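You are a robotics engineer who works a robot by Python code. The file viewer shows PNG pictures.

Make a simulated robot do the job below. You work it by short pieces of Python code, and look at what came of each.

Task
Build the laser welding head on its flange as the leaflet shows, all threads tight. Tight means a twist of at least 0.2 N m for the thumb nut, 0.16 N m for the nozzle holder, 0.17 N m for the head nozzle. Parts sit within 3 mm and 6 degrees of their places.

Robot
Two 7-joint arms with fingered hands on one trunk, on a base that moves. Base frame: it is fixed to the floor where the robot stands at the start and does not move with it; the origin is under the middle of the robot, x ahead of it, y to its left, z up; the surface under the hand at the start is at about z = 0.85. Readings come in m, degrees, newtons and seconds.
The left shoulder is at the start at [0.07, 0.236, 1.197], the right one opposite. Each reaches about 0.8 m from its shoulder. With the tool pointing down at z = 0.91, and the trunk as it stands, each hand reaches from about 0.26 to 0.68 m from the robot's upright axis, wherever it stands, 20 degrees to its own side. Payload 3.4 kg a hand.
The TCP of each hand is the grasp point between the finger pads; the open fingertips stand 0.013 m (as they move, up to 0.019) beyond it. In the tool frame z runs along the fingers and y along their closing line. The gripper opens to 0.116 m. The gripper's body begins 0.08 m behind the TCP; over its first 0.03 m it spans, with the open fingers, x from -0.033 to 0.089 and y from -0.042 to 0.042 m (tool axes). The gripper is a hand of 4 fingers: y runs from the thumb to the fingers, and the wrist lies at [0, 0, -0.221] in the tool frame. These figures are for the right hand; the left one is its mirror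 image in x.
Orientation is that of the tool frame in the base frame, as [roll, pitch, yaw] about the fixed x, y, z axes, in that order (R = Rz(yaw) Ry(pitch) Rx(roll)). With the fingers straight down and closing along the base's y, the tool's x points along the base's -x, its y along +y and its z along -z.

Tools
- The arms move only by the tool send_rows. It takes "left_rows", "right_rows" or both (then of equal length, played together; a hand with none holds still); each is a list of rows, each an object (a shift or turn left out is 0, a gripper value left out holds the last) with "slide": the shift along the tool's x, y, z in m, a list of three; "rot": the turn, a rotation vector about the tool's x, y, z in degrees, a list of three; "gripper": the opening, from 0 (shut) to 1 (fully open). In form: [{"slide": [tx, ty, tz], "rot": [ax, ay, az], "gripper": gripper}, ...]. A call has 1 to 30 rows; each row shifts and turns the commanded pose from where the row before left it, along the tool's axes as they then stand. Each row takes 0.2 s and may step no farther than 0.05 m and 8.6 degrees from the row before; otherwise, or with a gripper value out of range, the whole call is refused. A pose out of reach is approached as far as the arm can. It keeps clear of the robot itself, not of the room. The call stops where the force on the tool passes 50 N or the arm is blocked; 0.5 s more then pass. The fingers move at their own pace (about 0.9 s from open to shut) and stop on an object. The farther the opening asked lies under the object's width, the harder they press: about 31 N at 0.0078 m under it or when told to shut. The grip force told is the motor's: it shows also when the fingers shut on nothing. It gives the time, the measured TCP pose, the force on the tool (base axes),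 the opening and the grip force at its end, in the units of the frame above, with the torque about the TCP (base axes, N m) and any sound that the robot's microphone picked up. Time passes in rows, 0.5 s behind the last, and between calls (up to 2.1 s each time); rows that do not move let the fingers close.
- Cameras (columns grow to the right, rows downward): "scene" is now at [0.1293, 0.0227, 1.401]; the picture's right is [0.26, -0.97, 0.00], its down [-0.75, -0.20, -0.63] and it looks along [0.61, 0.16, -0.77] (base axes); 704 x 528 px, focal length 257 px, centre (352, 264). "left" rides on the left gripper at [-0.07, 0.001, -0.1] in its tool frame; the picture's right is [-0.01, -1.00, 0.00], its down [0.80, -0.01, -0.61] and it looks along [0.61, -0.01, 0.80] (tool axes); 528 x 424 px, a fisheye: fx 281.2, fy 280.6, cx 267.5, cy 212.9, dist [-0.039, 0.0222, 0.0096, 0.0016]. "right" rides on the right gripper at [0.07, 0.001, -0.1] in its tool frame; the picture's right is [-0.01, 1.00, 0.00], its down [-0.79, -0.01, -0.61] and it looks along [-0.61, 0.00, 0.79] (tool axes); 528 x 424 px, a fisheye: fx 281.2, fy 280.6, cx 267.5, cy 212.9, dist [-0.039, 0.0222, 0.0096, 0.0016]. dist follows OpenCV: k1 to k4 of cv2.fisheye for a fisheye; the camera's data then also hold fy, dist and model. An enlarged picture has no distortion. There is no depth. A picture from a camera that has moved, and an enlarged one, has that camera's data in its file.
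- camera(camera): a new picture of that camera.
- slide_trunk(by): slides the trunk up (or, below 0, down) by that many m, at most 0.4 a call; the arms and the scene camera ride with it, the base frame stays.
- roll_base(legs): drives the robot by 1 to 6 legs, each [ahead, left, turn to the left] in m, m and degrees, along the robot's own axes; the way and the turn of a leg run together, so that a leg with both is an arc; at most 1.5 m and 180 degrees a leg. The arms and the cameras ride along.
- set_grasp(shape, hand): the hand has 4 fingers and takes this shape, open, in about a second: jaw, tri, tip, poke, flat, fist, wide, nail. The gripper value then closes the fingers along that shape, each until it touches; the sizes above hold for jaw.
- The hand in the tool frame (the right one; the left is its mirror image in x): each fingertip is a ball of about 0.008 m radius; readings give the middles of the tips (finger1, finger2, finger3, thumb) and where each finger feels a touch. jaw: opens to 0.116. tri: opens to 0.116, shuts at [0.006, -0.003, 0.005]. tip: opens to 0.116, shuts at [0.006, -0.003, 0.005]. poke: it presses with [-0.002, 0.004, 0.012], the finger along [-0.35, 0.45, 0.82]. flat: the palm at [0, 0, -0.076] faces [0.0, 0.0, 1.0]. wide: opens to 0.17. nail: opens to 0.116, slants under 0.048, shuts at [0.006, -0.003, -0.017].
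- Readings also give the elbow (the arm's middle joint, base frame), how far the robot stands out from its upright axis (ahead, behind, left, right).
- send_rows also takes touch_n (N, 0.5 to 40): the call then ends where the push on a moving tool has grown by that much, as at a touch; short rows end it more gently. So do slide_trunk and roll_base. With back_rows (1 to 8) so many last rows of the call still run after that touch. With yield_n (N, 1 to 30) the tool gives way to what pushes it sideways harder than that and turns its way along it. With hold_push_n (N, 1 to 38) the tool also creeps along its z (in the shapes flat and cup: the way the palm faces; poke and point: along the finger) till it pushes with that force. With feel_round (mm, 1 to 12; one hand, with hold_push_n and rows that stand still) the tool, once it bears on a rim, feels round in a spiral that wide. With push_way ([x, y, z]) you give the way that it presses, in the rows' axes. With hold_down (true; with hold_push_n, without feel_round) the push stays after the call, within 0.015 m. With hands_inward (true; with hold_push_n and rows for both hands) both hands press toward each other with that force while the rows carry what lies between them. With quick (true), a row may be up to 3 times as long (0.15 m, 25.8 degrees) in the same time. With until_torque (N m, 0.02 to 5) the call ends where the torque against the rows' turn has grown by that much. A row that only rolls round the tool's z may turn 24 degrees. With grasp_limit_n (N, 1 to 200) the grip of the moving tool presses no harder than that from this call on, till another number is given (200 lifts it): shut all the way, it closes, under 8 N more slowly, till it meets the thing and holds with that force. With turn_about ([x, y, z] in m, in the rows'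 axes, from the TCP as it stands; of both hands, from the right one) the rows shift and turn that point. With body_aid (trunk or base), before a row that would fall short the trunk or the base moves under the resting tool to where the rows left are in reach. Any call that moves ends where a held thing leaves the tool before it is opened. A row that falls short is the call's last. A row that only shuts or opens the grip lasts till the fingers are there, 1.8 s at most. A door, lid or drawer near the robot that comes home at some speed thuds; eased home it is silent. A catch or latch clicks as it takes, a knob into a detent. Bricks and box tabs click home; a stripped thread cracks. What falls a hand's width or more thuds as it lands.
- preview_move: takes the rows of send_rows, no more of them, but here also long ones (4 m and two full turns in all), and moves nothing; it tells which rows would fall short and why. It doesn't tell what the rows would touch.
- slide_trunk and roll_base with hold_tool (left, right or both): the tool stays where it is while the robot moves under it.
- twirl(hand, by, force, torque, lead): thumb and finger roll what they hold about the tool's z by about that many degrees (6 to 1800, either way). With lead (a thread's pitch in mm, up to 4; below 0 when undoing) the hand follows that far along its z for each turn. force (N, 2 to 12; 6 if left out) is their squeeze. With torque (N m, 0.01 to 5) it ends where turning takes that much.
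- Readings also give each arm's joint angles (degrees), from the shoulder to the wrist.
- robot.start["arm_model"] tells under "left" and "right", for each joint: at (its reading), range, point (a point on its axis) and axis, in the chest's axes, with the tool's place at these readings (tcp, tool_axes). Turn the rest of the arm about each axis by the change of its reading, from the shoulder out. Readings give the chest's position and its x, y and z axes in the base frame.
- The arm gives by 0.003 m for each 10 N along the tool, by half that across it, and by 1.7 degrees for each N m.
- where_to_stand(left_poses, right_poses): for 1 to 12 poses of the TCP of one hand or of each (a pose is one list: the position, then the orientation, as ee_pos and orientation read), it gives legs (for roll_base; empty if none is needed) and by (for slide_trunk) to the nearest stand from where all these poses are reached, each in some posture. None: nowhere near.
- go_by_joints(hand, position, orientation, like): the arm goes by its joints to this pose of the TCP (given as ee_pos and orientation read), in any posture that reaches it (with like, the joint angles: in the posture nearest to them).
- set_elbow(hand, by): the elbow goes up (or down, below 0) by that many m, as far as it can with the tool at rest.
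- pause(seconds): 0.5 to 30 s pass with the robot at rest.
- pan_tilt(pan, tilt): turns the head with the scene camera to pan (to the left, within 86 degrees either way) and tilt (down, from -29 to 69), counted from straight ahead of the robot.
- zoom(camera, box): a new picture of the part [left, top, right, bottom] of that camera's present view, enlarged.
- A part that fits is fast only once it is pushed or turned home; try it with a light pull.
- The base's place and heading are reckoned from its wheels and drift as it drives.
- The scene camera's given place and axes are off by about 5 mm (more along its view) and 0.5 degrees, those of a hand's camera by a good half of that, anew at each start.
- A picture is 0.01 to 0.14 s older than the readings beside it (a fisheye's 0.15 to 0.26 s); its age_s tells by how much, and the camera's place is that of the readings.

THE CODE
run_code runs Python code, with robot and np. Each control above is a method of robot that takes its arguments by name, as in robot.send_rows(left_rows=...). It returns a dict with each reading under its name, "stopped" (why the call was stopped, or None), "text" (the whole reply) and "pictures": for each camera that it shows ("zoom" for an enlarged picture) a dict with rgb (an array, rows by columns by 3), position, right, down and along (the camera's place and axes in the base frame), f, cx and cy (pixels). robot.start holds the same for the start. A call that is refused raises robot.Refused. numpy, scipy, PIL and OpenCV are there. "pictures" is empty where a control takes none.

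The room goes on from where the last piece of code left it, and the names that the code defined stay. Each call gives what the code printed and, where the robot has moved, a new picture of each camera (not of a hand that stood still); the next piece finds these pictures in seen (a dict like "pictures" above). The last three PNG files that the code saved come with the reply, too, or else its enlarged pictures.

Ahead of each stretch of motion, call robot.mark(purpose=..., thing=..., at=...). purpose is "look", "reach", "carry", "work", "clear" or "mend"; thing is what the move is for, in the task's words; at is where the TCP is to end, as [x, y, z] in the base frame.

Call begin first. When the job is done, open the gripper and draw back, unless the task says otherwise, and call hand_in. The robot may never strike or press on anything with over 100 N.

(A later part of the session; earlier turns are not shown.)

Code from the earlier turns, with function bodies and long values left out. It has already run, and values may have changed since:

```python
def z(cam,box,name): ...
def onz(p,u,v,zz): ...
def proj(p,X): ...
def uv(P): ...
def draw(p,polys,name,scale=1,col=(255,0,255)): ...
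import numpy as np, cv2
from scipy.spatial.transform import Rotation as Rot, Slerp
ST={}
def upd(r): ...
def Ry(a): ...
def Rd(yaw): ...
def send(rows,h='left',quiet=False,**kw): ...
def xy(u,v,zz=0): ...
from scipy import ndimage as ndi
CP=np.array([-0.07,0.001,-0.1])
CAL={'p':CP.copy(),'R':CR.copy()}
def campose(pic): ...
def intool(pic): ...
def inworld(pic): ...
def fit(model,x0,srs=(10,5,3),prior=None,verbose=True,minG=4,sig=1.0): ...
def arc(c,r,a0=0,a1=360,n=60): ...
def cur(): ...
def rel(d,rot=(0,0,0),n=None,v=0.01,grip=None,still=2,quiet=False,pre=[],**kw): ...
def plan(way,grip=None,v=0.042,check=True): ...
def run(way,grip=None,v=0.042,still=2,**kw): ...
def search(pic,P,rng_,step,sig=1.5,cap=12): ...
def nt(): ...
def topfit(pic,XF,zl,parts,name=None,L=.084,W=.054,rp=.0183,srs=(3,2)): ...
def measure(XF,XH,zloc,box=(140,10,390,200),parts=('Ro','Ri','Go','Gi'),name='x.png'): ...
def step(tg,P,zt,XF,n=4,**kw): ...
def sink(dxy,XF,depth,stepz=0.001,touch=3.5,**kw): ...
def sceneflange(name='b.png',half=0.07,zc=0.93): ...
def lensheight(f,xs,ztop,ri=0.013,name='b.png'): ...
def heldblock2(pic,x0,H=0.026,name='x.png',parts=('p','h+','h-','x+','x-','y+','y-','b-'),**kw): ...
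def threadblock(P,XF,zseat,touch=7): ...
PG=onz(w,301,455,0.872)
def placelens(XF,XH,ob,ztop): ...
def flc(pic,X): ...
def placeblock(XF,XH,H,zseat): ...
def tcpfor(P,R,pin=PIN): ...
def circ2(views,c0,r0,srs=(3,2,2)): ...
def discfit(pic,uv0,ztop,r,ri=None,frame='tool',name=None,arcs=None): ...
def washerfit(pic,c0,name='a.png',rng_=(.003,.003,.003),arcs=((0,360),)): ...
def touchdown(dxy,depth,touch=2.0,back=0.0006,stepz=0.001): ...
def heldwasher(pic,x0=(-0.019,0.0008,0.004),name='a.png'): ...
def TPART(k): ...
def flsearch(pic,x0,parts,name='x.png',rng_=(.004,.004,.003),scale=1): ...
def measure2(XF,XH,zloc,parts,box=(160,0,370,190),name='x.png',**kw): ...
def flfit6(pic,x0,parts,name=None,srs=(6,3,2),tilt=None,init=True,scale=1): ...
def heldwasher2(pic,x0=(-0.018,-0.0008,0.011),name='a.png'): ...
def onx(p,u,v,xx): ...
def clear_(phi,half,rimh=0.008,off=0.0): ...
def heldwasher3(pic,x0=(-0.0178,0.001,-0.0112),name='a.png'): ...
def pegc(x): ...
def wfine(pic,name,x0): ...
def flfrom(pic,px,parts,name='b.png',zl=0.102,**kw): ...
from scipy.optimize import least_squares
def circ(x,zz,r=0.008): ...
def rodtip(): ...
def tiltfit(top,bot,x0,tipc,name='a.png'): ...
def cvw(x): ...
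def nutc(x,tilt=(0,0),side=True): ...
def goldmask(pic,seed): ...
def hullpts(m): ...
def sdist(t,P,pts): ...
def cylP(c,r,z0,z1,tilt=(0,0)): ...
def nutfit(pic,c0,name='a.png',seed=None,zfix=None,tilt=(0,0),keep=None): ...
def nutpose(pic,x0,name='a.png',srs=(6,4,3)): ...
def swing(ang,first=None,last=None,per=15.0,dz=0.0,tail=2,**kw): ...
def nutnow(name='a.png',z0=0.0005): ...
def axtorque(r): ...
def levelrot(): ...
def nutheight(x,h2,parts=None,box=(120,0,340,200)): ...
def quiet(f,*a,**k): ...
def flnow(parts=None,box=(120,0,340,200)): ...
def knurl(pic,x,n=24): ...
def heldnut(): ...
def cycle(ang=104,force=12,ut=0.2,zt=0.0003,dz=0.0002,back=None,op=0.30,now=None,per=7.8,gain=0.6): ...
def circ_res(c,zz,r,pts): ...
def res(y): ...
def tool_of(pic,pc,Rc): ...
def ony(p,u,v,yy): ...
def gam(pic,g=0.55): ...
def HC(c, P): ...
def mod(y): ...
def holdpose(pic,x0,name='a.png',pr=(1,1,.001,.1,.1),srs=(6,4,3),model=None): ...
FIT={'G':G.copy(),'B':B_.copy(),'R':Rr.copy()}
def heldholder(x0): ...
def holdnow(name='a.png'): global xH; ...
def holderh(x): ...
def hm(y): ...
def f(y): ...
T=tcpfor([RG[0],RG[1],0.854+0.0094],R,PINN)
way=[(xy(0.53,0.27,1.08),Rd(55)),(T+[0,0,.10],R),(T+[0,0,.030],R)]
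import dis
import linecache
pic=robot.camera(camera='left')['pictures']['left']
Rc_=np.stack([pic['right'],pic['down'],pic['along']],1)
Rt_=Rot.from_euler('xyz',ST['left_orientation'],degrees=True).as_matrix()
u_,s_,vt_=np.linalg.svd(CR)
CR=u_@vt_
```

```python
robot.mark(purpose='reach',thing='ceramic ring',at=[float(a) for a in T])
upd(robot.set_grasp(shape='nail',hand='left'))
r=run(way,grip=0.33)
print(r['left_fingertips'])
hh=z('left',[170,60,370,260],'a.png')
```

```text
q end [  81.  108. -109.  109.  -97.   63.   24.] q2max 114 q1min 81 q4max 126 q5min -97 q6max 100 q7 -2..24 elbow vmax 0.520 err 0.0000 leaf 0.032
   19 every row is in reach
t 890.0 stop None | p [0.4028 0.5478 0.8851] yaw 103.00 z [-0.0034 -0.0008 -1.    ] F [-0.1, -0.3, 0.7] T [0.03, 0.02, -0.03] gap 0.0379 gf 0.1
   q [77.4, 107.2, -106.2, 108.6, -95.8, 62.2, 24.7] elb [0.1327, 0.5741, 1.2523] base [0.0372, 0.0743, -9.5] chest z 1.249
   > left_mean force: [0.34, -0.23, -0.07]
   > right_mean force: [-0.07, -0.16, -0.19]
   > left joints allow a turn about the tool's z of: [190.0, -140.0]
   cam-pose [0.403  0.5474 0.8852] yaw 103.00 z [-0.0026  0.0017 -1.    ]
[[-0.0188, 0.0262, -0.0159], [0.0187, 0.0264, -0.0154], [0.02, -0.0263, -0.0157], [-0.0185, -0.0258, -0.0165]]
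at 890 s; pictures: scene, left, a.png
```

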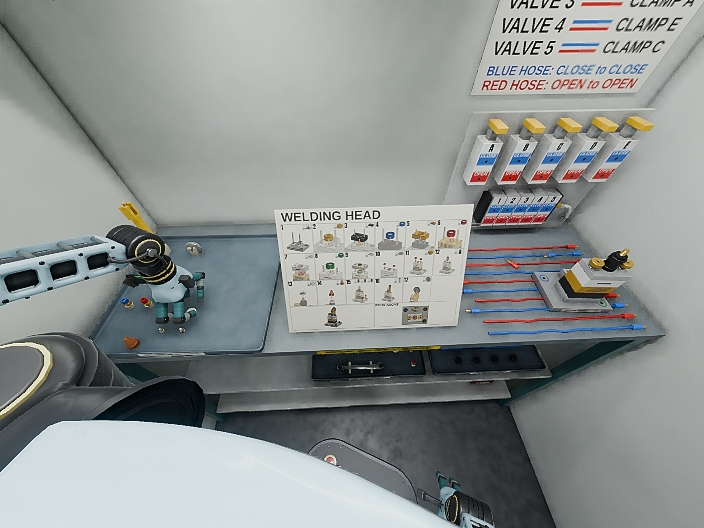

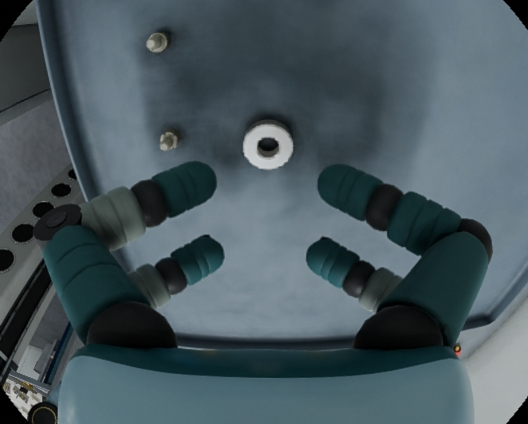

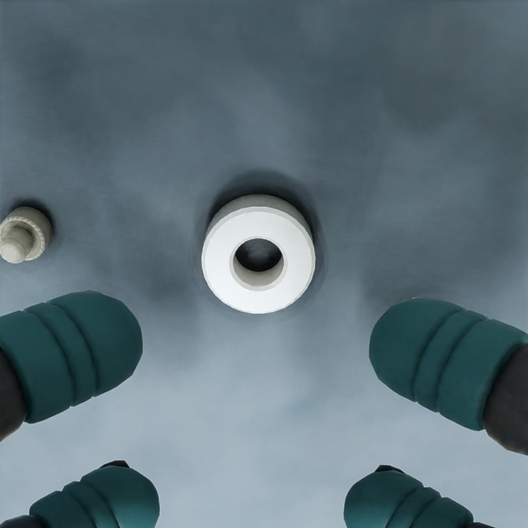

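```python
def ringcv(x,arcs=True):
    # x: top-face centre in the tool frame, tilts
    Rw=Rot.from_rotvec([x[3],x[4],0]).as_matrix()
    L=[arc([0,0,0.0005],0.012,-80,80,40),arc([0,0,0.0075],0.012,125,235,40),arc([0,0,0.0005],0.0053,125,235,30),arc([0,0,0.0075],0.0053,-45,45,20)]
    return [P_@Rw.T+x[:3] for P_ in L]
def ringfit(pic,x0,name='a.png',pr=(1,1,.003,.02,.02),srs=(6,4,3)):
    t=intool(pic);x0=np.array(x0,float)
    x0[:2]+=search(t,np.concatenate(ringcv(x0)),(.004,.004,0),(.0002,.0002,1))[:2]
    x=fit(lambda x:[(t,P_) for P_ in ringcv(x)],x0,srs=srs,minG=0.7,prior=list(pr));draw(t,ringcv(x),name,1)
    print('ring top',np.round(x[:3]*1000,2),'tilt deg',np.degrees(x[3:5]));return x
c0=onz(intool(hh),258,260,0.0232);print(c0)
xr=ringfit(hh,[*c0,0,0])
```

```text
[-0.0157  0.0004  0.0232]
fit [-0.0154  0.0003  0.022   0.0026  0.0062] n 135 of 130 inl 1.00 med 0.01 px
ring top [-15.41   0.33  21.99] tilt deg [0.1475 0.3559]
at 890 s; pictures: a.png
```

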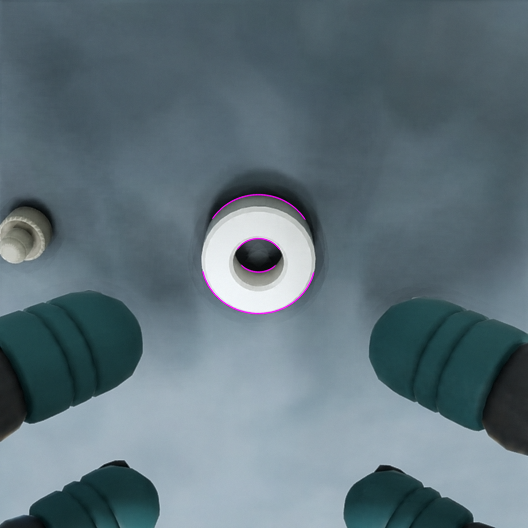

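```python
r=rel([0.0032,0.0002,0.030],n=5,grip=0.26)
print(r['left_fingertips'])
hh=z('left',[170,120,370,320],'a.png')
xr=ringfit(hh,[-0.0186,0,-0.008,0,0],pr=(1,1,.001,.02,.02))
```

```text
t 891.7 stop None | p [0.4028 0.5445 0.8551] yaw 103.00 z [-0.0034 -0.0008 -1.    ] F [-0.1, -0.9, -0.4] T [-0.02, 0.02, -0.01] gap 0.03 gf 0.0
   q [75.1, 103.4, -109.4, 105.7, -96.4, 56.7, 26.1] elb [0.1539, 0.573, 1.2499] base [0.0372, 0.0743, -9.5] chest z 1.249
   > left_mean force: [-0.08, 0.05, -0.14]
   > right_mean force: [0.06, -0.13, 0.21]
   > left joints allow a turn about the tool's z of: [190.0, -140.0]
[[-0.0192, 0.0229, -0.0167], [0.0181, 0.0228, -0.0171], [0.0193, -0.0228, -0.0173], [-0.0187, -0.0226, -0.0175]]
fit [-0.0195  0.0013 -0.0071  0.0044  0.0016] n 135 of 130 inl 1.00 med 0.02 px
ring top [-19.53   1.31  -7.1 ] tilt deg [0.2514 0.0905]
at 892 s; pictures: scene, left, a.png
```

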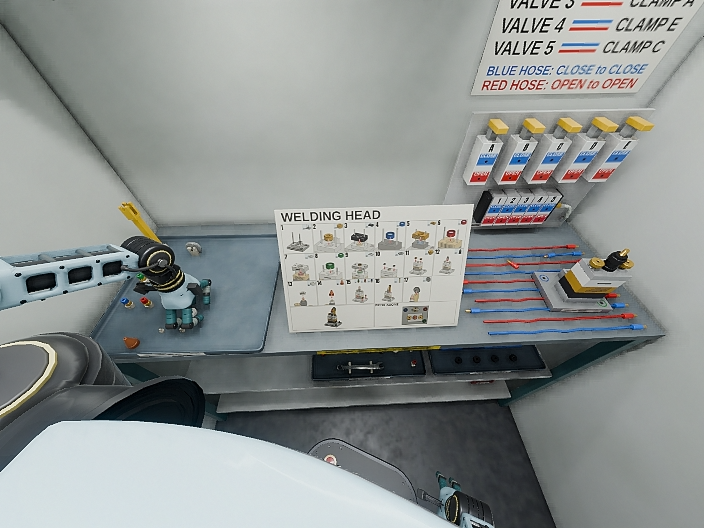

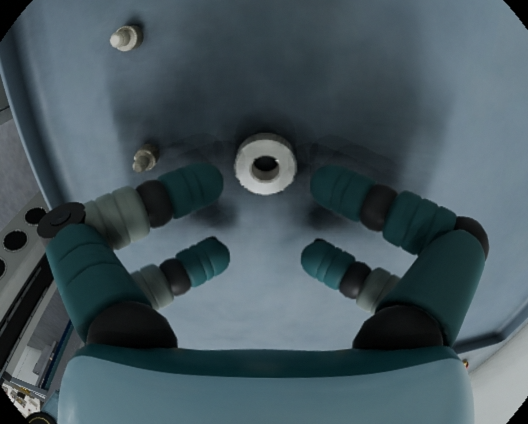

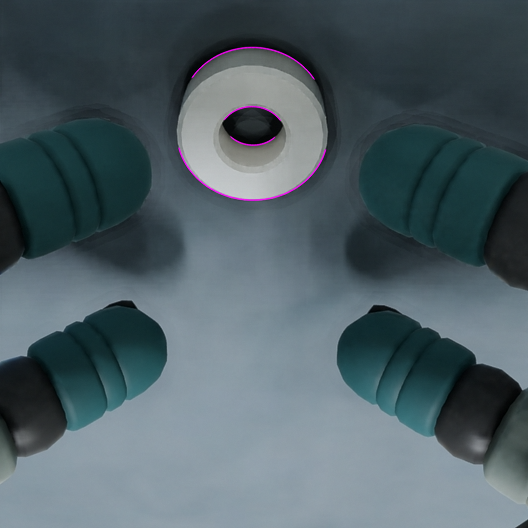

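```python
rows=[{'slide':[-0.0006,0.0004,0.003],'rot':[0,0.8,0]},{'slide':[0,0,0.003]}]+[{'slide':[0,0,0.001]}]*6
r=send(rows,touch_n=3)
r=send([{},{},{'gripper':0.0},{},{}],hold_push_n=4,grasp_limit_n=5)
print(r['left_fingertips'])
hh=z('left',[200,100,335,235],'a.png')
xr=ringfit(hh,[-0.0186,0.0008,-0.0158,0,0],pr=(1,1,.001,.05,.05))
```

```text
t 894.1 stop stopped in row 8 (left hand): the force on the tool changed by as much as was asked; the commanded pose now lies on the row's line, as far along as the tool got | p [0.4026 0.5461 0.8476] yaw 103.00 z [-0.0014 -0.0093 -1.    ] F [0.8, 0.2, -0.2] T [-0.02, 0.0, 0.02] gap 0.03 gf 0.1
   q [74.3, 102.4, -110.5, 104.5, -95.7, 54.5, 25.5] elb [0.1546, 0.5709, 1.2473] base [0.0373, 0.0743, -9.5] chest z 1.2489
   > left_touch: [-, -, -, [-0.0228, -0.0213, -0.0077]]
   > left joints allow a turn about the tool's z of: [190.0, -140.0]
   > stopped in row 8 (left hand): the force on the tool changed by as much as was asked; the commanded pose now lies on the row's line, as far along as the tool got
t 895.7 stop None | p [0.4015 0.5435 0.8459] yaw 103.00 z [ 0.0014 -0.014  -0.9999] F [-0.1, 0.5, 3.9] T [0.09, -0.03, -0.03] gap 0.0153 gf 1.0
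   q [74.2, 102.4, -110.6, 104.3, -95.4, 54.0, 25.1] elb [0.1546, 0.5709, 1.2473] base [0.0372, 0.0743, -9.5] chest z 1.249
   > left_mean force: [-0.01, 0.13, 3.55]
   > left_touch: [[-0.021, 0.0159, -0.0125], -, -, [-0.0224, -0.015, -0.0109]]
   > right_mean force: [0.14, 0.03, -0.15]
   > left joints allow a turn about the tool's z of: [190.0, -140.0]
[[-0.0184, 0.019, -0.018], [0.0191, 0.0076, -0.0177], [0.0194, -0.0076, -0.0181], [-0.0194, -0.0175, -0.018]]
fit [-0.0189  0.001  -0.0187  0.0027 -0.0146] n 135 of 130 inl 0.96 med 0.22 px
ring top [-18.91   1.   -18.72] tilt deg [ 0.1561 -0.8376]
at 896 s; pictures: scene, left, a.png
```

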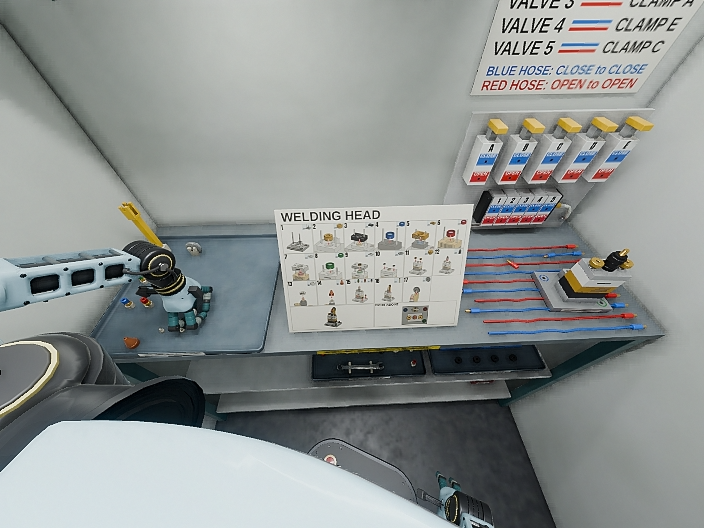

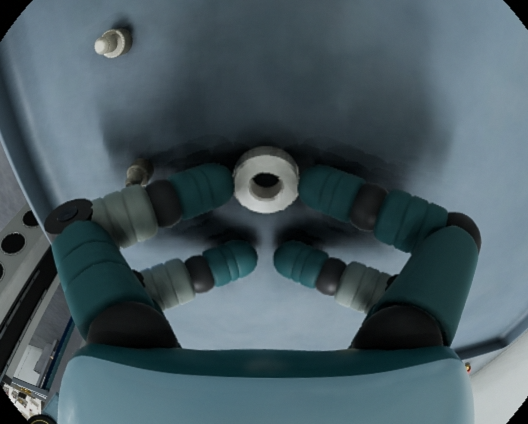

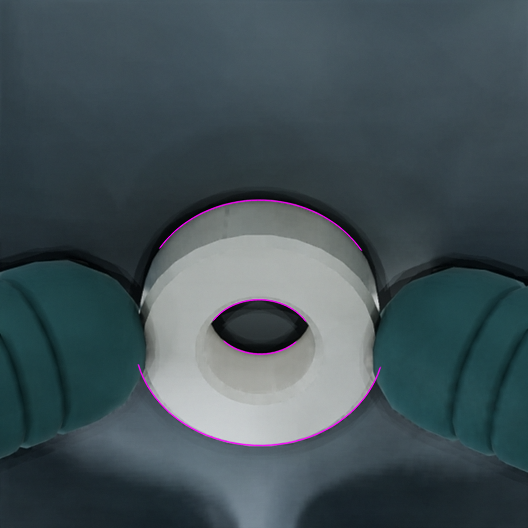

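```python
robot.mark(purpose='carry',thing='ceramic ring',at=[0.663,-0.410,1.04])
r=send([{'slide':[0,0,-0.003]},{'slide':[0,0,-0.006]},{'slide':[0,0,-0.008]},{'slide':[0,0,-0.006]},{},{}])
print(r['left_fingertips'])
hh=z('left',[200,100,335,235],'a.png')
xr=ringfit(hh,xr,pr=(1,1,.003,.2,.2))
```

```text
t 897.1 stop None | p [0.4016 0.5459 0.8672] yaw 103.00 z [ 0.0001 -0.0161 -0.9999] F [-0.9, -0.8, 0.2] T [0.03, 0.01, -0.02] gap 0.013 gf 5.4
   q [74.7, 105.3, -107.2, 106.9, -94.9, 58.1, 24.4] elb [0.1414, 0.5733, 1.2536] base [0.0373, 0.0743, -9.5] chest z 1.249
   > left_mean force: [-0.46, 0.13, -0.1]
   > left_touch: [[-0.0188, 0.0128, -0.0177], -, -, [-0.0191, -0.0117, -0.0158]]
   > right_mean force: [-0.14, -0.3, -0.12]
   > left joints allow a turn about the tool's z of: [190.0, -140.0]
[[-0.0191, 0.0181, -0.0181], [0.0189, 0.0061, -0.0188], [0.019, -0.007, -0.0191], [-0.0187, -0.0169, -0.0174]]
fit [-0.0189  0.001  -0.0181 -0.031  -0.0194] n 131 of 130 inl 0.98 med 0.21 px
ring top [-18.92   0.97 -18.15] tilt deg [-1.7748 -1.1143]
at 897 s; pictures: scene, left, a.png
```

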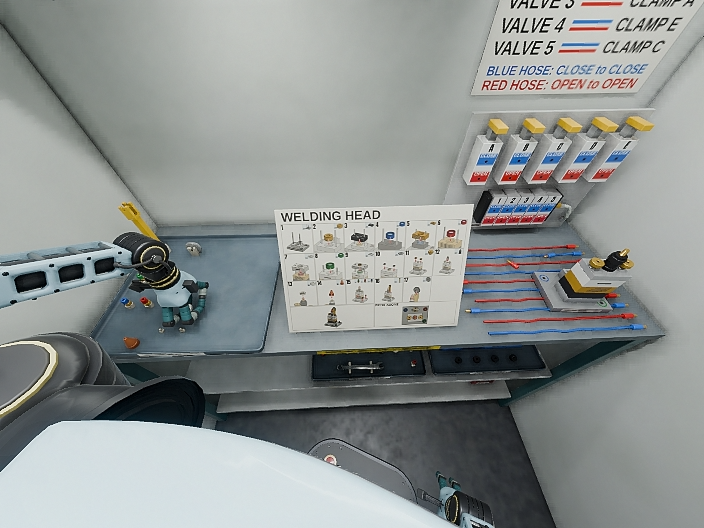

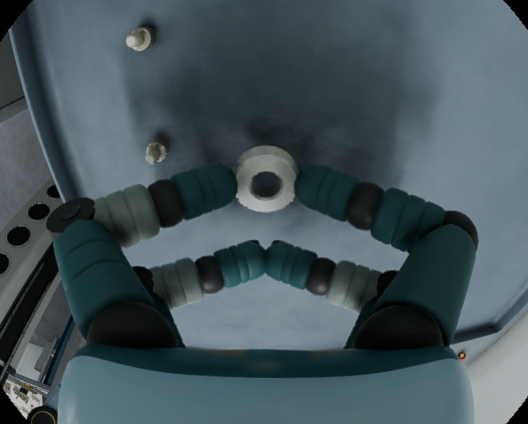

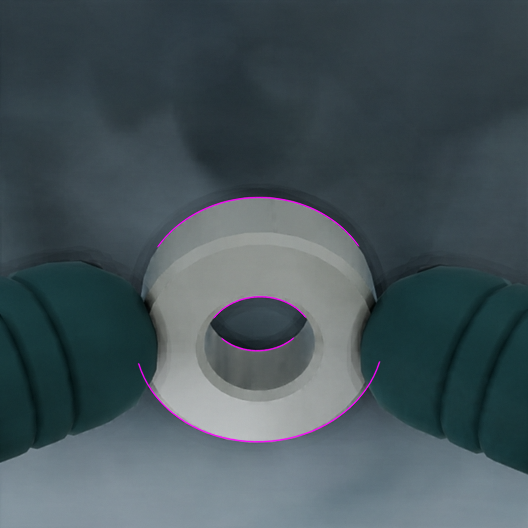

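```python
for i in range(2):
    r=upd(robot.pause(seconds=2.0));print(r['left_fingertips'],r['left_touch'],r['left_gripper_force'])
    hh=z('left',[200,100,335,235],'a.png')
    xr=ringfit(hh,xr,pr=(1,1,.003,.2,.2))
```

```text
[[-0.0191, 0.0181, -0.0181], [0.0189, 0.0061, -0.0188], [0.019, -0.007, -0.0191], [-0.0187, -0.0169, -0.0174]] [[-0.0193, 0.0112, -0.0172], None, None, [-0.0195, -0.0111, -0.0162]] 4.7
fit [-0.0189  0.001  -0.0181 -0.0303 -0.0199] n 133 of 130 inl 0.97 med 0.23 px
ring top [-18.92   0.97 -18.15] tilt deg [-1.7386 -1.1425]
[[-0.0191, 0.0181, -0.0181], [0.0189, 0.0061, -0.0188], [0.019, -0.007, -0.0191], [-0.0187, -0.0169, -0.0174]] [[-0.0191, 0.012, -0.017], None, None, [-0.0188, -0.0115, -0.0157]] 5.2
fit [-0.0189  0.001  -0.0182 -0.031  -0.0199] n 132 of 130 inl 0.98 med 0.23 px
ring top [-18.92   0.98 -18.16] tilt deg [-1.7782 -1.1421]
at 901 s; pictures: scene, a.png
```

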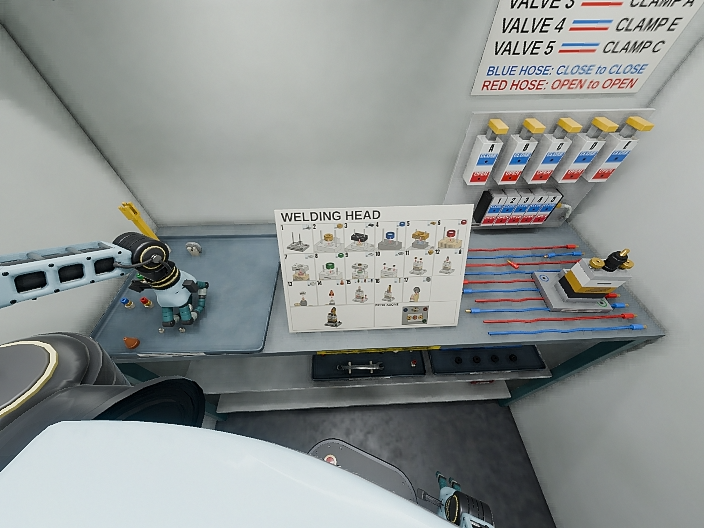

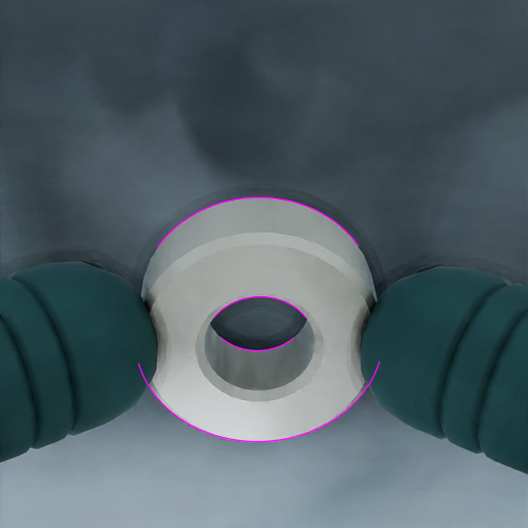

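```python
r=run([(xy(0.53,0.39,0.885),Rd(103)),(xy(0.53,0.335,0.92),Rd(103))],v=0.02)
print(r['left_fingertips'],r['left_touch'])
hh=z('left',[200,100,335,235],'a.png')
xr=ringfit(hh,xr,pr=(1,1,.003,.2,.2))
```

```text
q end [  78.  102. -100.  120.  -99.   70.   42.] q2max 105 q1min 75 q4max 120 q5min -99 q6max 70 q7 25..42 elbow vmax 0.516 err 0.0000 leaf 0.096
   8 every row is in reach
t 903.0 stop stopped in row 8 (left hand): the held thing left the tool; the commanded pose is now the measured one | p [0.4199 0.4839 0.9034] yaw 102.90 z [ 0.0054 -0.0077 -1.    ] F [0.0, 0.3, -0.3] T [-0.03, 0.01, 0.0] gap 0.0021 gf 0.1
   q [74.9, 103.4, -100.4, 116.9, -98.5, 65.7, 37.3] elb [0.1555, 0.5738, 1.2539] base [0.0373, 0.0743, -9.5] chest z 1.249
   > left joints allow a turn about the tool's z of: [210.0, -130.0]
   > stopped in row 8 (left hand): the held thing left the tool; the commanded pose is now the measured one
   cam-pose [0.4206 0.4843 0.9037] yaw 102.90 z [ 0.0052 -0.0067 -1.    ]
Traceback (most recent call last):
  File "code278", line 2, in <module>
    print(r['left_fingertips'],r['left_touch'])
                               ~^^^^^^^^^^^^^^
KeyError: 'left_touch'
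at 903 s; pictures: scene, left
```

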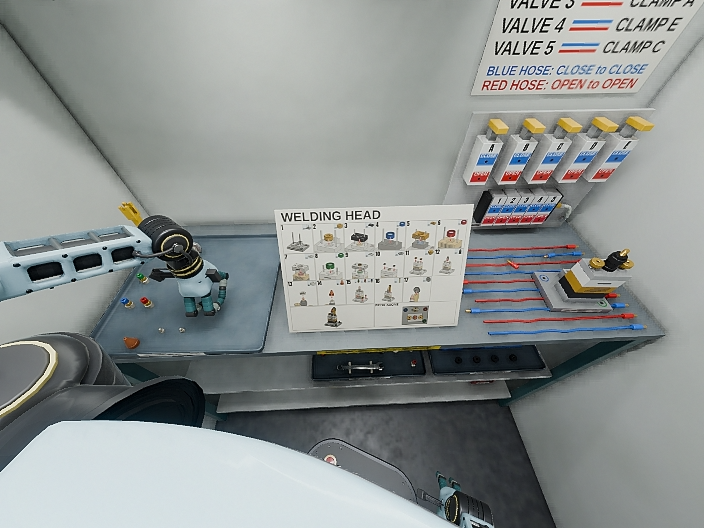

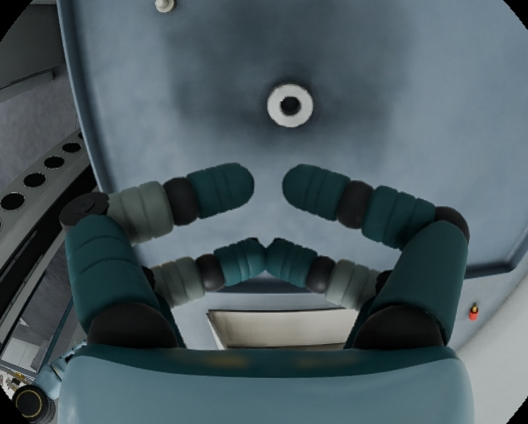

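```python
print([l for l in r['text'].split('\n') if 'heard' in l or 'sound' in l])
hh=z('left',[245,60,335,150],'a.png')
ps=seen['scene'];c_=proj(ps,xy(0.482,0.47,0.86))[0]
pz=z('scene',[int(c_[0]-20),int(c_[1]-15),int(c_[0]+20),int(c_[1]+15)],'b.png')
print(PG)
```

```text
[]
[0.6349 0.4948 0.872 ]
at 903 s; pictures: a.png, b.png
```

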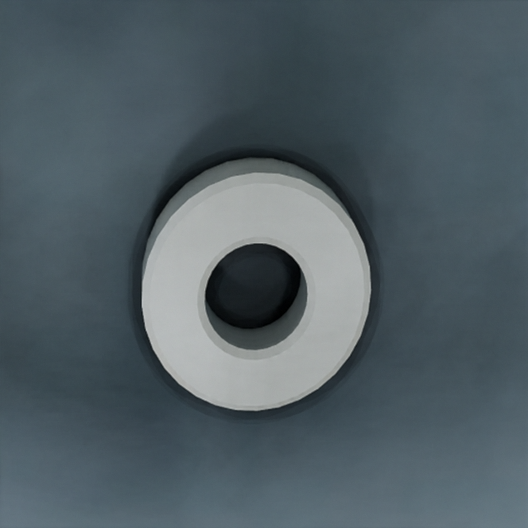

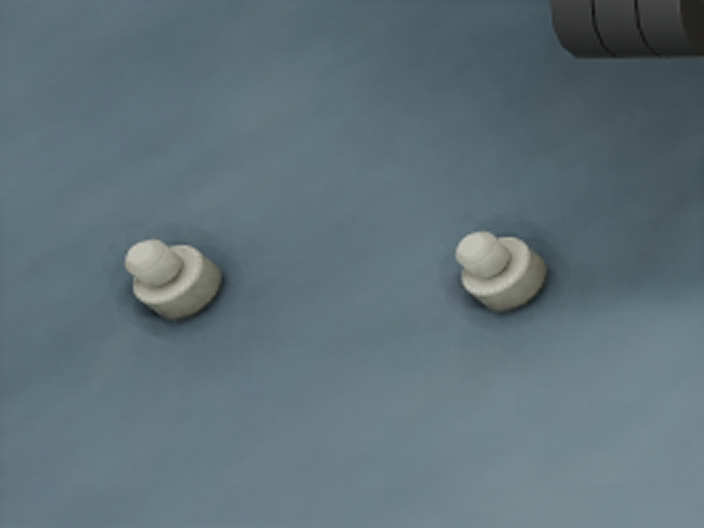

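```python
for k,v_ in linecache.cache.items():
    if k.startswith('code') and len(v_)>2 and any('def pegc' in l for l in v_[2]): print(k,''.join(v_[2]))
im=pz['rgb'].astype(float)
mm=((im[...,0]-im[...,2])>-6)&(im.mean(2)>70)
lab,n_=ndi.label(mm)
for sd in [(280,175),(275,500)]:
    m2=ndi.binary_fill_holes(lab==lab[sd]);pts=hullpts(m2)
    def PP_(y): return np.concatenate([cylP([y[0],y[1],0.854],y[2],0,y[3]),cylP([y[0],y[1],0.854],y[4],y[3],y[5])])
    def ff(y): return np.append(sdist(pz,PP_(y),pts),[(y[3]-0.007)/0.002,(y[4]-0.003)/0.001])
    y0=np.array([*onz(pz,sd[1]+8,sd[0]+8,0.854)[:2],0.0055,0.007,0.003,0.013])
    s=least_squares(ff,y0,x_scale=0.001,jac=lambda y:np.stack([(ff(y+d)-ff(y))/5e-5 for d in np.eye(6)*5e-5],1));print(s.x,uv([*s.x[:2],0]),s.cost)
```

```text
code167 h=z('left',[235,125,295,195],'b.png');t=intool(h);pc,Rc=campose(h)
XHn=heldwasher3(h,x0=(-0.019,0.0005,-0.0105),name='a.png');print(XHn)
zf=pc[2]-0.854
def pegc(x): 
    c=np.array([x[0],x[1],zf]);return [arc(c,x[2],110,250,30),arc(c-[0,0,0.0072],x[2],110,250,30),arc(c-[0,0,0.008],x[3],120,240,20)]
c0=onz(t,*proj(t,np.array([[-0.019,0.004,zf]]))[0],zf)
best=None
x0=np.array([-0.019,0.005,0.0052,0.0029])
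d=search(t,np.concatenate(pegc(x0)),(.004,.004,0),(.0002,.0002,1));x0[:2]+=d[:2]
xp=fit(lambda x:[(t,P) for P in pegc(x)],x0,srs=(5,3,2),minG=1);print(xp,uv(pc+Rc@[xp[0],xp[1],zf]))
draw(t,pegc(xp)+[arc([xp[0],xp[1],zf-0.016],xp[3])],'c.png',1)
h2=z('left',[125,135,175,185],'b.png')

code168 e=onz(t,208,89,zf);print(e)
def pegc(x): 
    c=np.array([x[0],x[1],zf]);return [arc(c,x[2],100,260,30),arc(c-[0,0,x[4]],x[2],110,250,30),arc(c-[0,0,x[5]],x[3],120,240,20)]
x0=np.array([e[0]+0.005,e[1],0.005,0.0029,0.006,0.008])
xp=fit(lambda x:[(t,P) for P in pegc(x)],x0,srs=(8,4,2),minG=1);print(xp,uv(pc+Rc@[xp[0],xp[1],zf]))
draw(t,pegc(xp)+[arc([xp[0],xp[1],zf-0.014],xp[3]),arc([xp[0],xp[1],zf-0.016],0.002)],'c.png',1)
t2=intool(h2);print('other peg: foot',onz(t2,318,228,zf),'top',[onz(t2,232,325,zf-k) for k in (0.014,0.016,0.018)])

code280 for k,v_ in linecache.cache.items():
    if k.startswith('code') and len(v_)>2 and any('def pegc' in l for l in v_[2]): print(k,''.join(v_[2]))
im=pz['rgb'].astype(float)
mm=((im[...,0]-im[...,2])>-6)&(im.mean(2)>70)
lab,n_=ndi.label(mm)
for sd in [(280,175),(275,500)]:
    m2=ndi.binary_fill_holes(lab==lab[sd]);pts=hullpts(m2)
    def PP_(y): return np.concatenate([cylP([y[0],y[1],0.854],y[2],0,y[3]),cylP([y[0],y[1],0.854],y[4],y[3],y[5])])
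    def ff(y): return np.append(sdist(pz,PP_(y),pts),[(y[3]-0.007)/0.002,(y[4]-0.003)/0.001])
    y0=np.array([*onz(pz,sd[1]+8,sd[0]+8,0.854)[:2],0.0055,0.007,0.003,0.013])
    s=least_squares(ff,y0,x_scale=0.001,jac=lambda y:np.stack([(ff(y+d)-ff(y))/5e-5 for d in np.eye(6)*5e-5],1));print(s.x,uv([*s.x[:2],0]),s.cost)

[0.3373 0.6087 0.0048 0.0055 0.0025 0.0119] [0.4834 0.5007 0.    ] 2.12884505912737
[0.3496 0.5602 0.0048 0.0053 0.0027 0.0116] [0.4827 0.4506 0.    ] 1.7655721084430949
at 903 s; pictures: none, as the robot has not moved
```

```python
c_=proj(ps,xy(0.46,0.26,0.86))[0]
pz1=z('scene',[int(c_[0]-28),int(c_[1]-21),int(c_[0]+28),int(c_[1]+21)],'a.png')
pz2=z('scene',[80,195,290,365],'b.png')
h3=z('left',[440,230,528,318],'c.png')
```

```text
at 903 s; pictures: a.png, b.png, c.png
```

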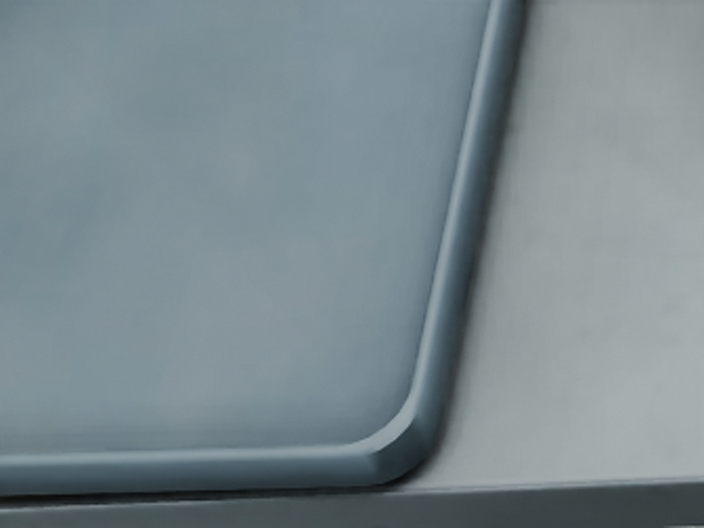

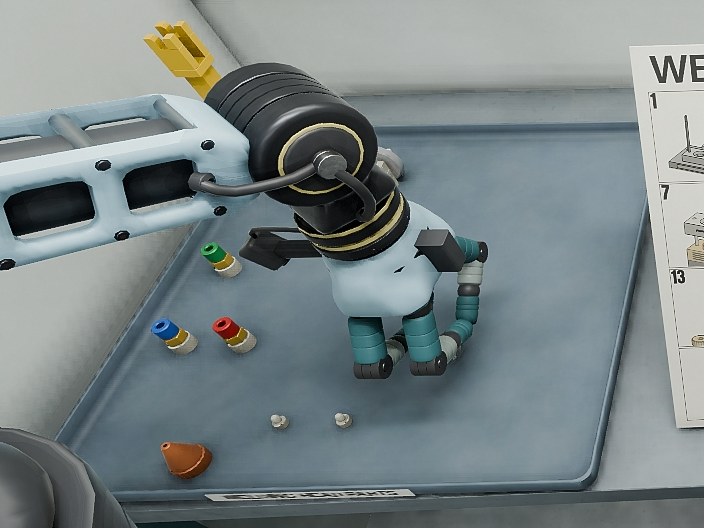

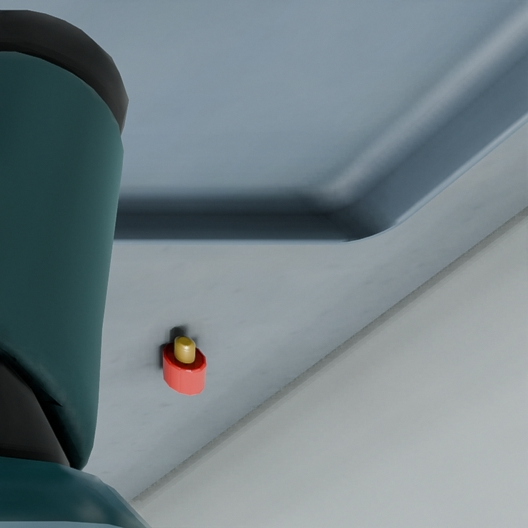

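```python
robot.mark(purpose='mend',thing='ceramic ring')
pc,Rc=campose(hh)
c0=onz(intool(hh),257,290,pc[2]-0.8625);xr=ringfit(hh,[*c0,0,0],pr=(1,1,.002,.01,.01));RGw=pc+Rc@xr[:3];print('ring world',RGw,uv(RGw))
c_=proj(ps,xy(0.551,0.585,0.875))[0]
pz=z('scene',[int(c_[0]-22),int(c_[1]-16),int(c_[0]+22),int(c_[1]+17)],'b.png')
c_=proj(ps,xy(0.445,0.56,0.865))[0]
pzn=z('scene',[int(c_[0]-20),int(c_[1]-15),int(c_[0]+20),int(c_[1]+15)],'c.png')
# peg in the hand camera for the scene-to-hand offset
hp=z('left',[135,0,195,40],'d.png')
print(FIT)
```

```text
fit [-0.0309 -0.0112  0.0425 -0.01    0.0097] n 135 of 130 inl 0.98 med 0.02 px
ring top [-30.9  -11.18  42.5 ] tilt deg [-0.5757  0.5528]
ring world [0.4248 0.5167 0.8611] [0.5441 0.3891 0.8611]
{'G': array([0.6316, 0.608 , 0.889 ]), 'B': array([0.5521, 0.6102, 0.889 ]), 'R': array([0.5508, 0.56  , 0.889 ])}
at 903 s; pictures: b.png, c.png, d.png
```

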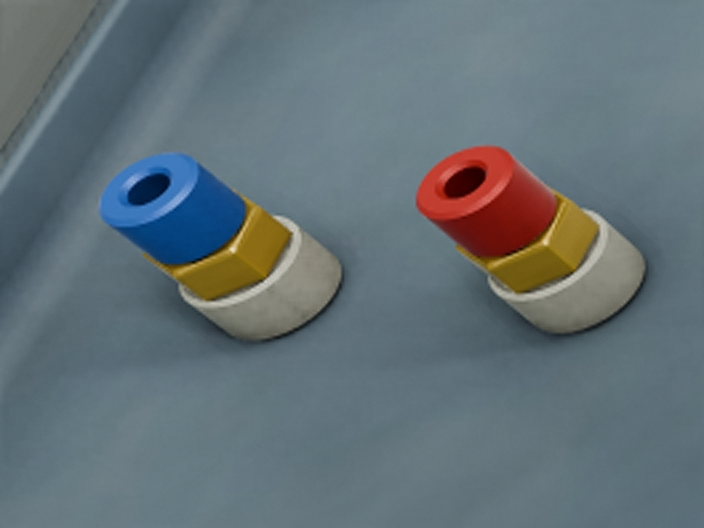

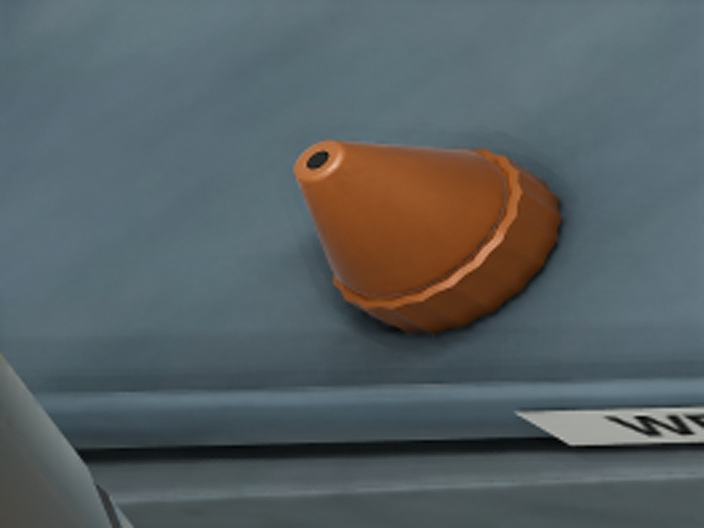

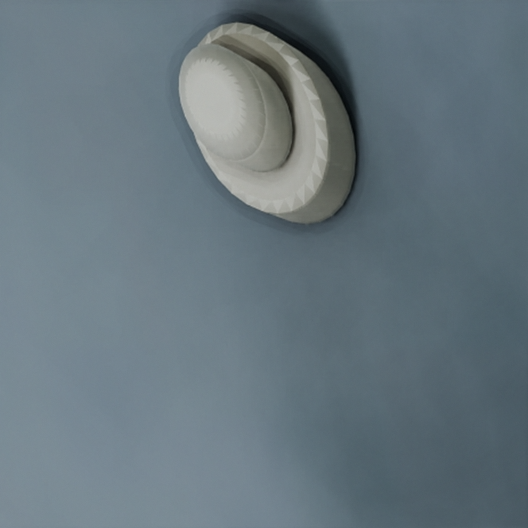

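```python
im=pz['rgb'].astype(float)
def lsq(ff,y0):
    n_=len(y0);return least_squares(ff,np.array(y0,float),x_scale=0.001,loss='soft_l1',jac=lambda y:np.stack([(ff(y+d)-ff(y))/5e-5 for d in np.eye(n_)*5e-5],1))
def blob(mm,sd):
    lab,_=ndi.label(mm);return ndi.binary_fill_holes(lab==lab[sd[1],sd[0]])
red=blob((im[...,0]>1.8*im[...,1])&(im[...,0]>70),(510,210));cup=blob((abs(im[...,0]-im[...,2]-6)<13)&(im.mean(2)>70)&(im[...,0]>im[...,2]-3),(590,295))
pr_=hullpts(red);pcup=hullpts(cup);pcup=pcup[(pcup[:,0]-570)+(pcup[:,1]-270)>-30]
def ff(y): return np.concatenate([sdist(pz,cylP([y[0],y[1],0.854],y[2],y[3],y[4]-0.0003),pr_),sdist(pz,cylP([y[0],y[1],0.854],y[5],0,y[6]),pcup)])
s=lsq(ff,[*xy(0.552,0.565)[:2],0.007,0.021,0.034,0.0105,0.011]);yf=s.x;print('fitting',yf,uv([*yf[:2],0]),s.cost)
draw(pz,[arc([*yf[:2],0.854+h_],r_) for r_,h_ in [(yf[2],yf[3]),(yf[2],yf[4]),(yf[5],0),(yf[5],yf[6])]],'a.png')
im=pzn['rgb'].astype(float);nz=blob((im[...,0]>1.4*im[...,2])&(im[...,0]>40),(420,230));pn=hullpts(nz)
def NZP(y): return np.concatenate([cylP([y[0],y[1],0.854],y[2],0,y[3]),arc([y[0],y[1],0.854+y[5]],y[4],n=60)])
s=lsq(lambda y:sdist(pzn,NZP(y),pn),[*xy(0.447,0.565)[:2],0.013,0.009,0.003,0.033]);yn=s.x;print('nozzle',yn,uv([*yn[:2],0]),s.cost)
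draw(pzn,[arc([*yn[:2],0.854+h_],r_) for r_,h_ in [(yn[2],0),(yn[2],yn[3]),(yn[4],yn[5])]],'b.png')
wp=inworld(hp);print('peg by hand cam',uv(onz(wp,222,88,0.8665)))
```

```text
fitting [0.3941 0.69   0.0068 0.0206 0.0329 0.0087 0.0116] [0.5593 0.5645 0.    ] 4.492987930506706
nozzle [ 0.2937  0.6533  0.0125  0.0095 -0.0031  0.0331] [0.4528 0.555  0.    ] 2.088622208898684
peg by hand cam [0.4835 0.451  0.8665]
at 903 s; pictures: a.png, b.png
```

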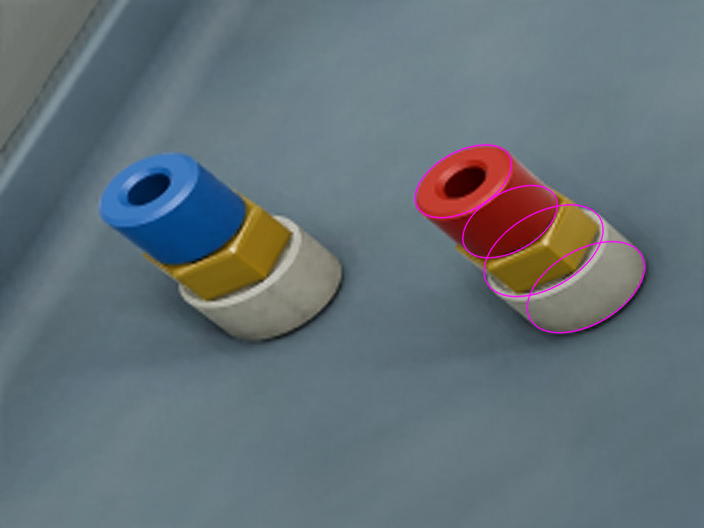

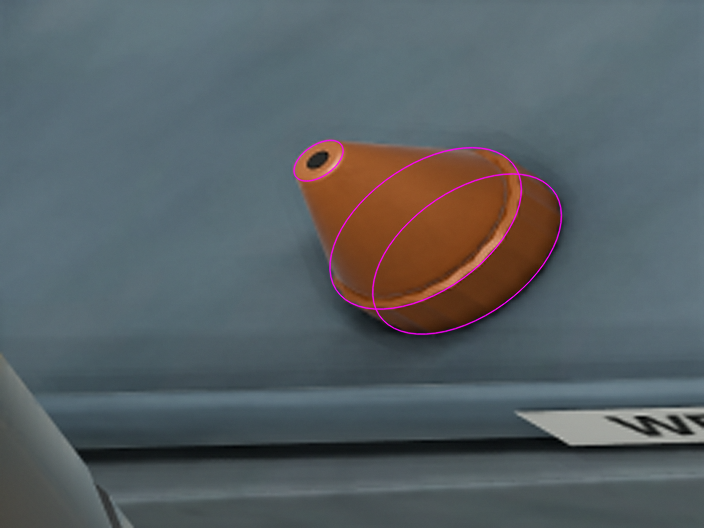

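```python
im=pz['rgb'].astype(float)
blue=blob((im[...,2]>1.7*im[...,0])&(im[...,2]>90),(195,215));pb_=hullpts(blue)
s=lsq(lambda y:sdist(pz,cylP([y[0],y[1],0.854],yf[2],yf[3],yf[4]-0.0003),pb_),yf[:2]+[-0.013,0.048]);B2R=np.array([*(yf[:2]-s.x),0]);print('blue->red',B2R,s.cost)
R=Rd(103)@Ry(0.8);PINR=np.array([-0.0189,0.0008,-0.0170])
T=tcpfor([RGw[0],RGw[1],0.8640],R,PINR);print(T)
robot.mark(purpose='mend',thing='ceramic ring',at=[float(a) for a in T])
r=run([(T+[0,0,0.030],R),(T+[0,0,0.011],R)],grip=0.27,v=0.015)
hh=z('left',[200,95,335,230],'a.png')
xr=ringfit(hh,[-0.0186,0,-0.004,0,0],pr=(1,1,.001,.02,.02))
```

```text
blue->red [ 0.0122 -0.0489  0.    ] 10.653119876847146
[0.4299 0.4982 0.8473]
  q end [  72.   98. -105.  108.  -98.   58.   35.] q2max 103 q1min 72 q4max 117 q5min -98 q6max 66 q7 34..37 elbow vmax 0.514 err 0.0000 leaf 0.113
   6 every row is in reach
t 904.7 stop None | p [0.4297 0.4968 0.8586] yaw 102.90 z [ 0.005 -0.006 -1.   ] F [0.0, -0.2, -0.5] T [0.02, 0.0, 0.03] gap 0.0304 gf 0.0
   q [71.1, 97.6, -104.1, 108.7, -98.9, 57.7, 35.7] elb [0.1823, 0.5705, 1.245] base [0.0373, 0.0743, -9.5] chest z 1.249
   > left_mean force: [0.51, 0.16, -0.29]
   > right_mean force: [0.08, 0.01, 0.0]
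   > left joints allow a turn about the tool's z of: [200.0, -130.0]
   cam-pose [0.4284 0.4973 0.8587] yaw 102.86 z [ 0.0037 -0.0052 -1.    ]
fit [-0.0158  0.0006 -0.0045 -0.0026 -0.0064] n 135 of 130 inl 1.00 med 0.02 px
ring top [-15.8    0.62  -4.53] tilt deg [-0.1495 -0.3687]
at 905 s; pictures: scene, left, a.png
```

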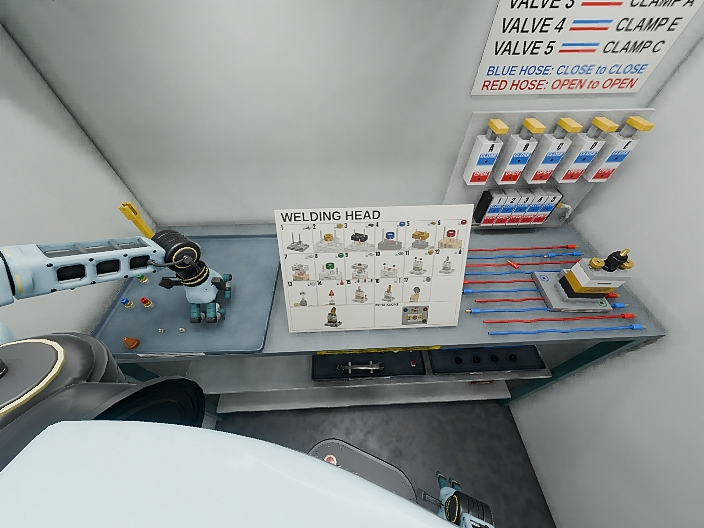

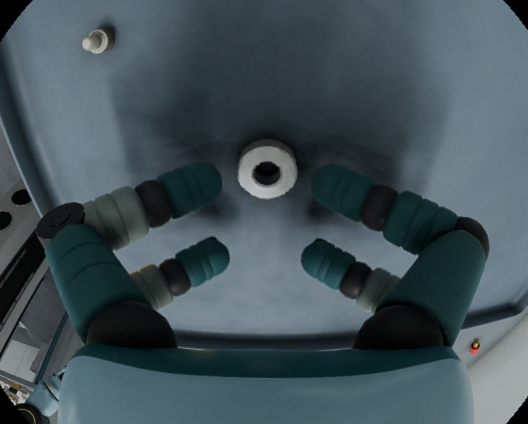

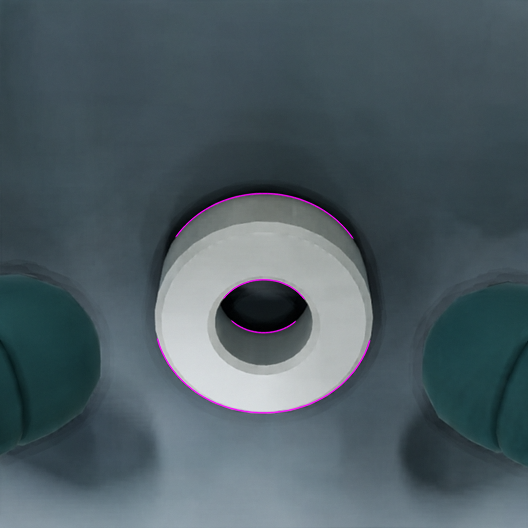

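```python
rows=[{'slide':[0.0026,0.0,0.003],'gripper':0.235},{'slide':[0,0,0.003]},{'slide':[0,0,0.003]}]+[{'slide':[0,0,0.001]}]*6
r=send(rows,touch_n=2.5)
r=send([{},{'gripper':0.0},{},{},{}],hold_push_n=3,grasp_limit_n=3)
print(r['left_fingertips'])
hh=z('left',[200,100,335,235],'a.png')
xr=ringfit(hh,[-0.0186,0.0008,-0.0170,0,0],pr=(1,1,.002,.05,.05))
```

```text
t 907.1 stop stopped in row 9 (left hand): the force on the tool changed by as much as was asked; the commanded pose now lies on the row's line, as far along as the tool got | p [0.4302 0.4958 0.8467] yaw 102.90 z [ 0.005 -0.006 -1.   ] F [-1.3, -0.2, -0.1] T [-0.01, -0.04, 0.0] gap 0.027 gf 0.0
   q [69.9, 96.0, -105.0, 107.6, -99.6, 55.7, 36.6] elb [0.1889, 0.5718, 1.2429] base [0.0373, 0.0743, -9.5] chest z 1.2489
   > left joints allow a turn about the tool's z of: [200.0, -130.0]
   > stopped in row 9 (left hand): the force on the tool changed by as much as was asked; the commanded pose now lies on the row's line, as far along as the tool got
t 908.9 stop None | p [0.4289 0.495  0.8448] yaw 102.90 z [ 0.005 -0.006 -1.   ] F [0.8, 0.3, 1.0] T [0.01, 0.02, 0.0] gap 0.0137 gf 2.9
   q [69.8, 95.7, -105.0, 107.4, -99.6, 55.6, 36.7] elb [0.189, 0.5711, 1.2408] base [0.0373, 0.0743, -9.5] chest z 1.2489
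   > left_mean force: [-0.09, -0.06, 2.33]
   > left_touch: [[-0.0202, 0.013, -0.015], -, -, [-0.0175, -0.0128, -0.0164]]
   > right_mean force: [0.05, -0.05, 0.25]
   > left joints allow a turn about the tool's z of: [200.0, -130.0]
[[-0.0193, 0.019, -0.0171], [0.0188, 0.0067, -0.0185], [0.0193, -0.0067, -0.0188], [-0.0181, -0.0179, -0.0181]]
fit [-0.0186  0.0008 -0.0181 -0.0036 -0.0059] n 135 of 130 inl 0.98 med 0.23 px
ring top [-18.55   0.84 -18.15] tilt deg [-0.2047 -0.3393]
at 909 s; pictures: scene, left, a.png
```

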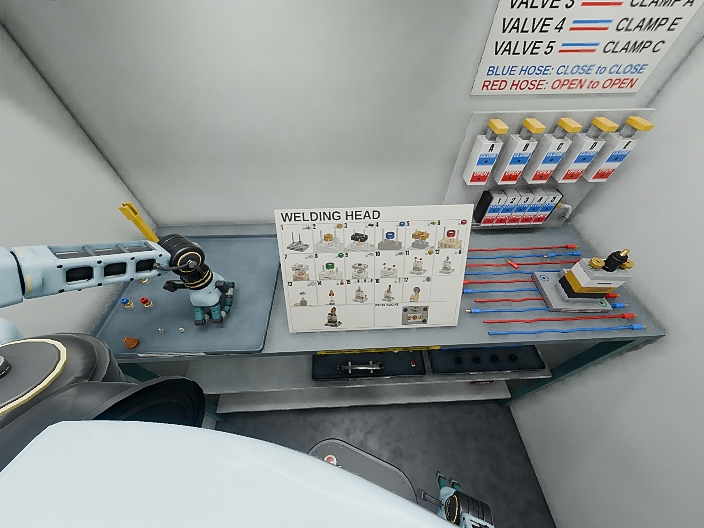

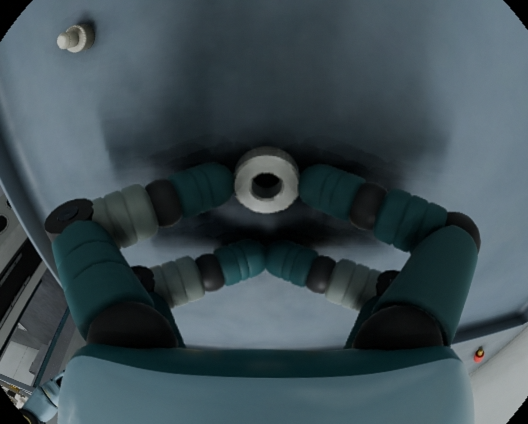

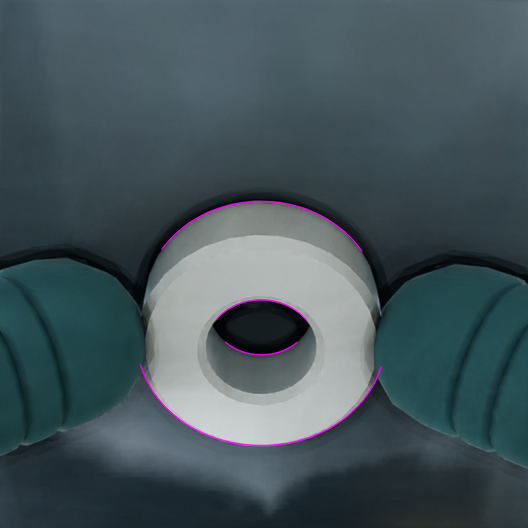

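```python
pc,Rc=cur();R=Rd(103)
T=np.array([0.3944,0.688,0.9065])-R@xr[:3];print(T,pc)
robot.mark(purpose='mend',thing='ceramic ring',at=[float(a) for a in T])
mid=pc+(T-pc)*0.08;mid[2]=pc[2]+0.014
mid2=pc+(T-pc)*0.7;mid2[2]=T[2]
rows,ok=plan([(mid,Rc),(mid2,R),(T,R)],v=0.045)
for a in rows: print(np.round(a['slide'],4))
```

```text
[0.3994 0.6701 0.8884] [0.4298 0.4964 0.8448]
  q end [  74.  105. -104.   84.  -82.   61.   -2.] q2max 106 q1min 70 q4max 107 q5min -99 q6max 61 q7 -2..36 elbow vmax 0.516 err 0.0000 leaf 0.112
   7 every row is in reach
[-0.0126 -0.0007 -0.0092]
[-0.0228 -0.0012 -0.0098]
[-0.0318 -0.0017 -0.0097]
[-0.0346 -0.0018 -0.0085]
[-0.0328 -0.0018 -0.0053]
[-0.0253 -0.0014 -0.0014]
[-0.0161 -0.0009  0.    ]
at 909 s; pictures: scene
```

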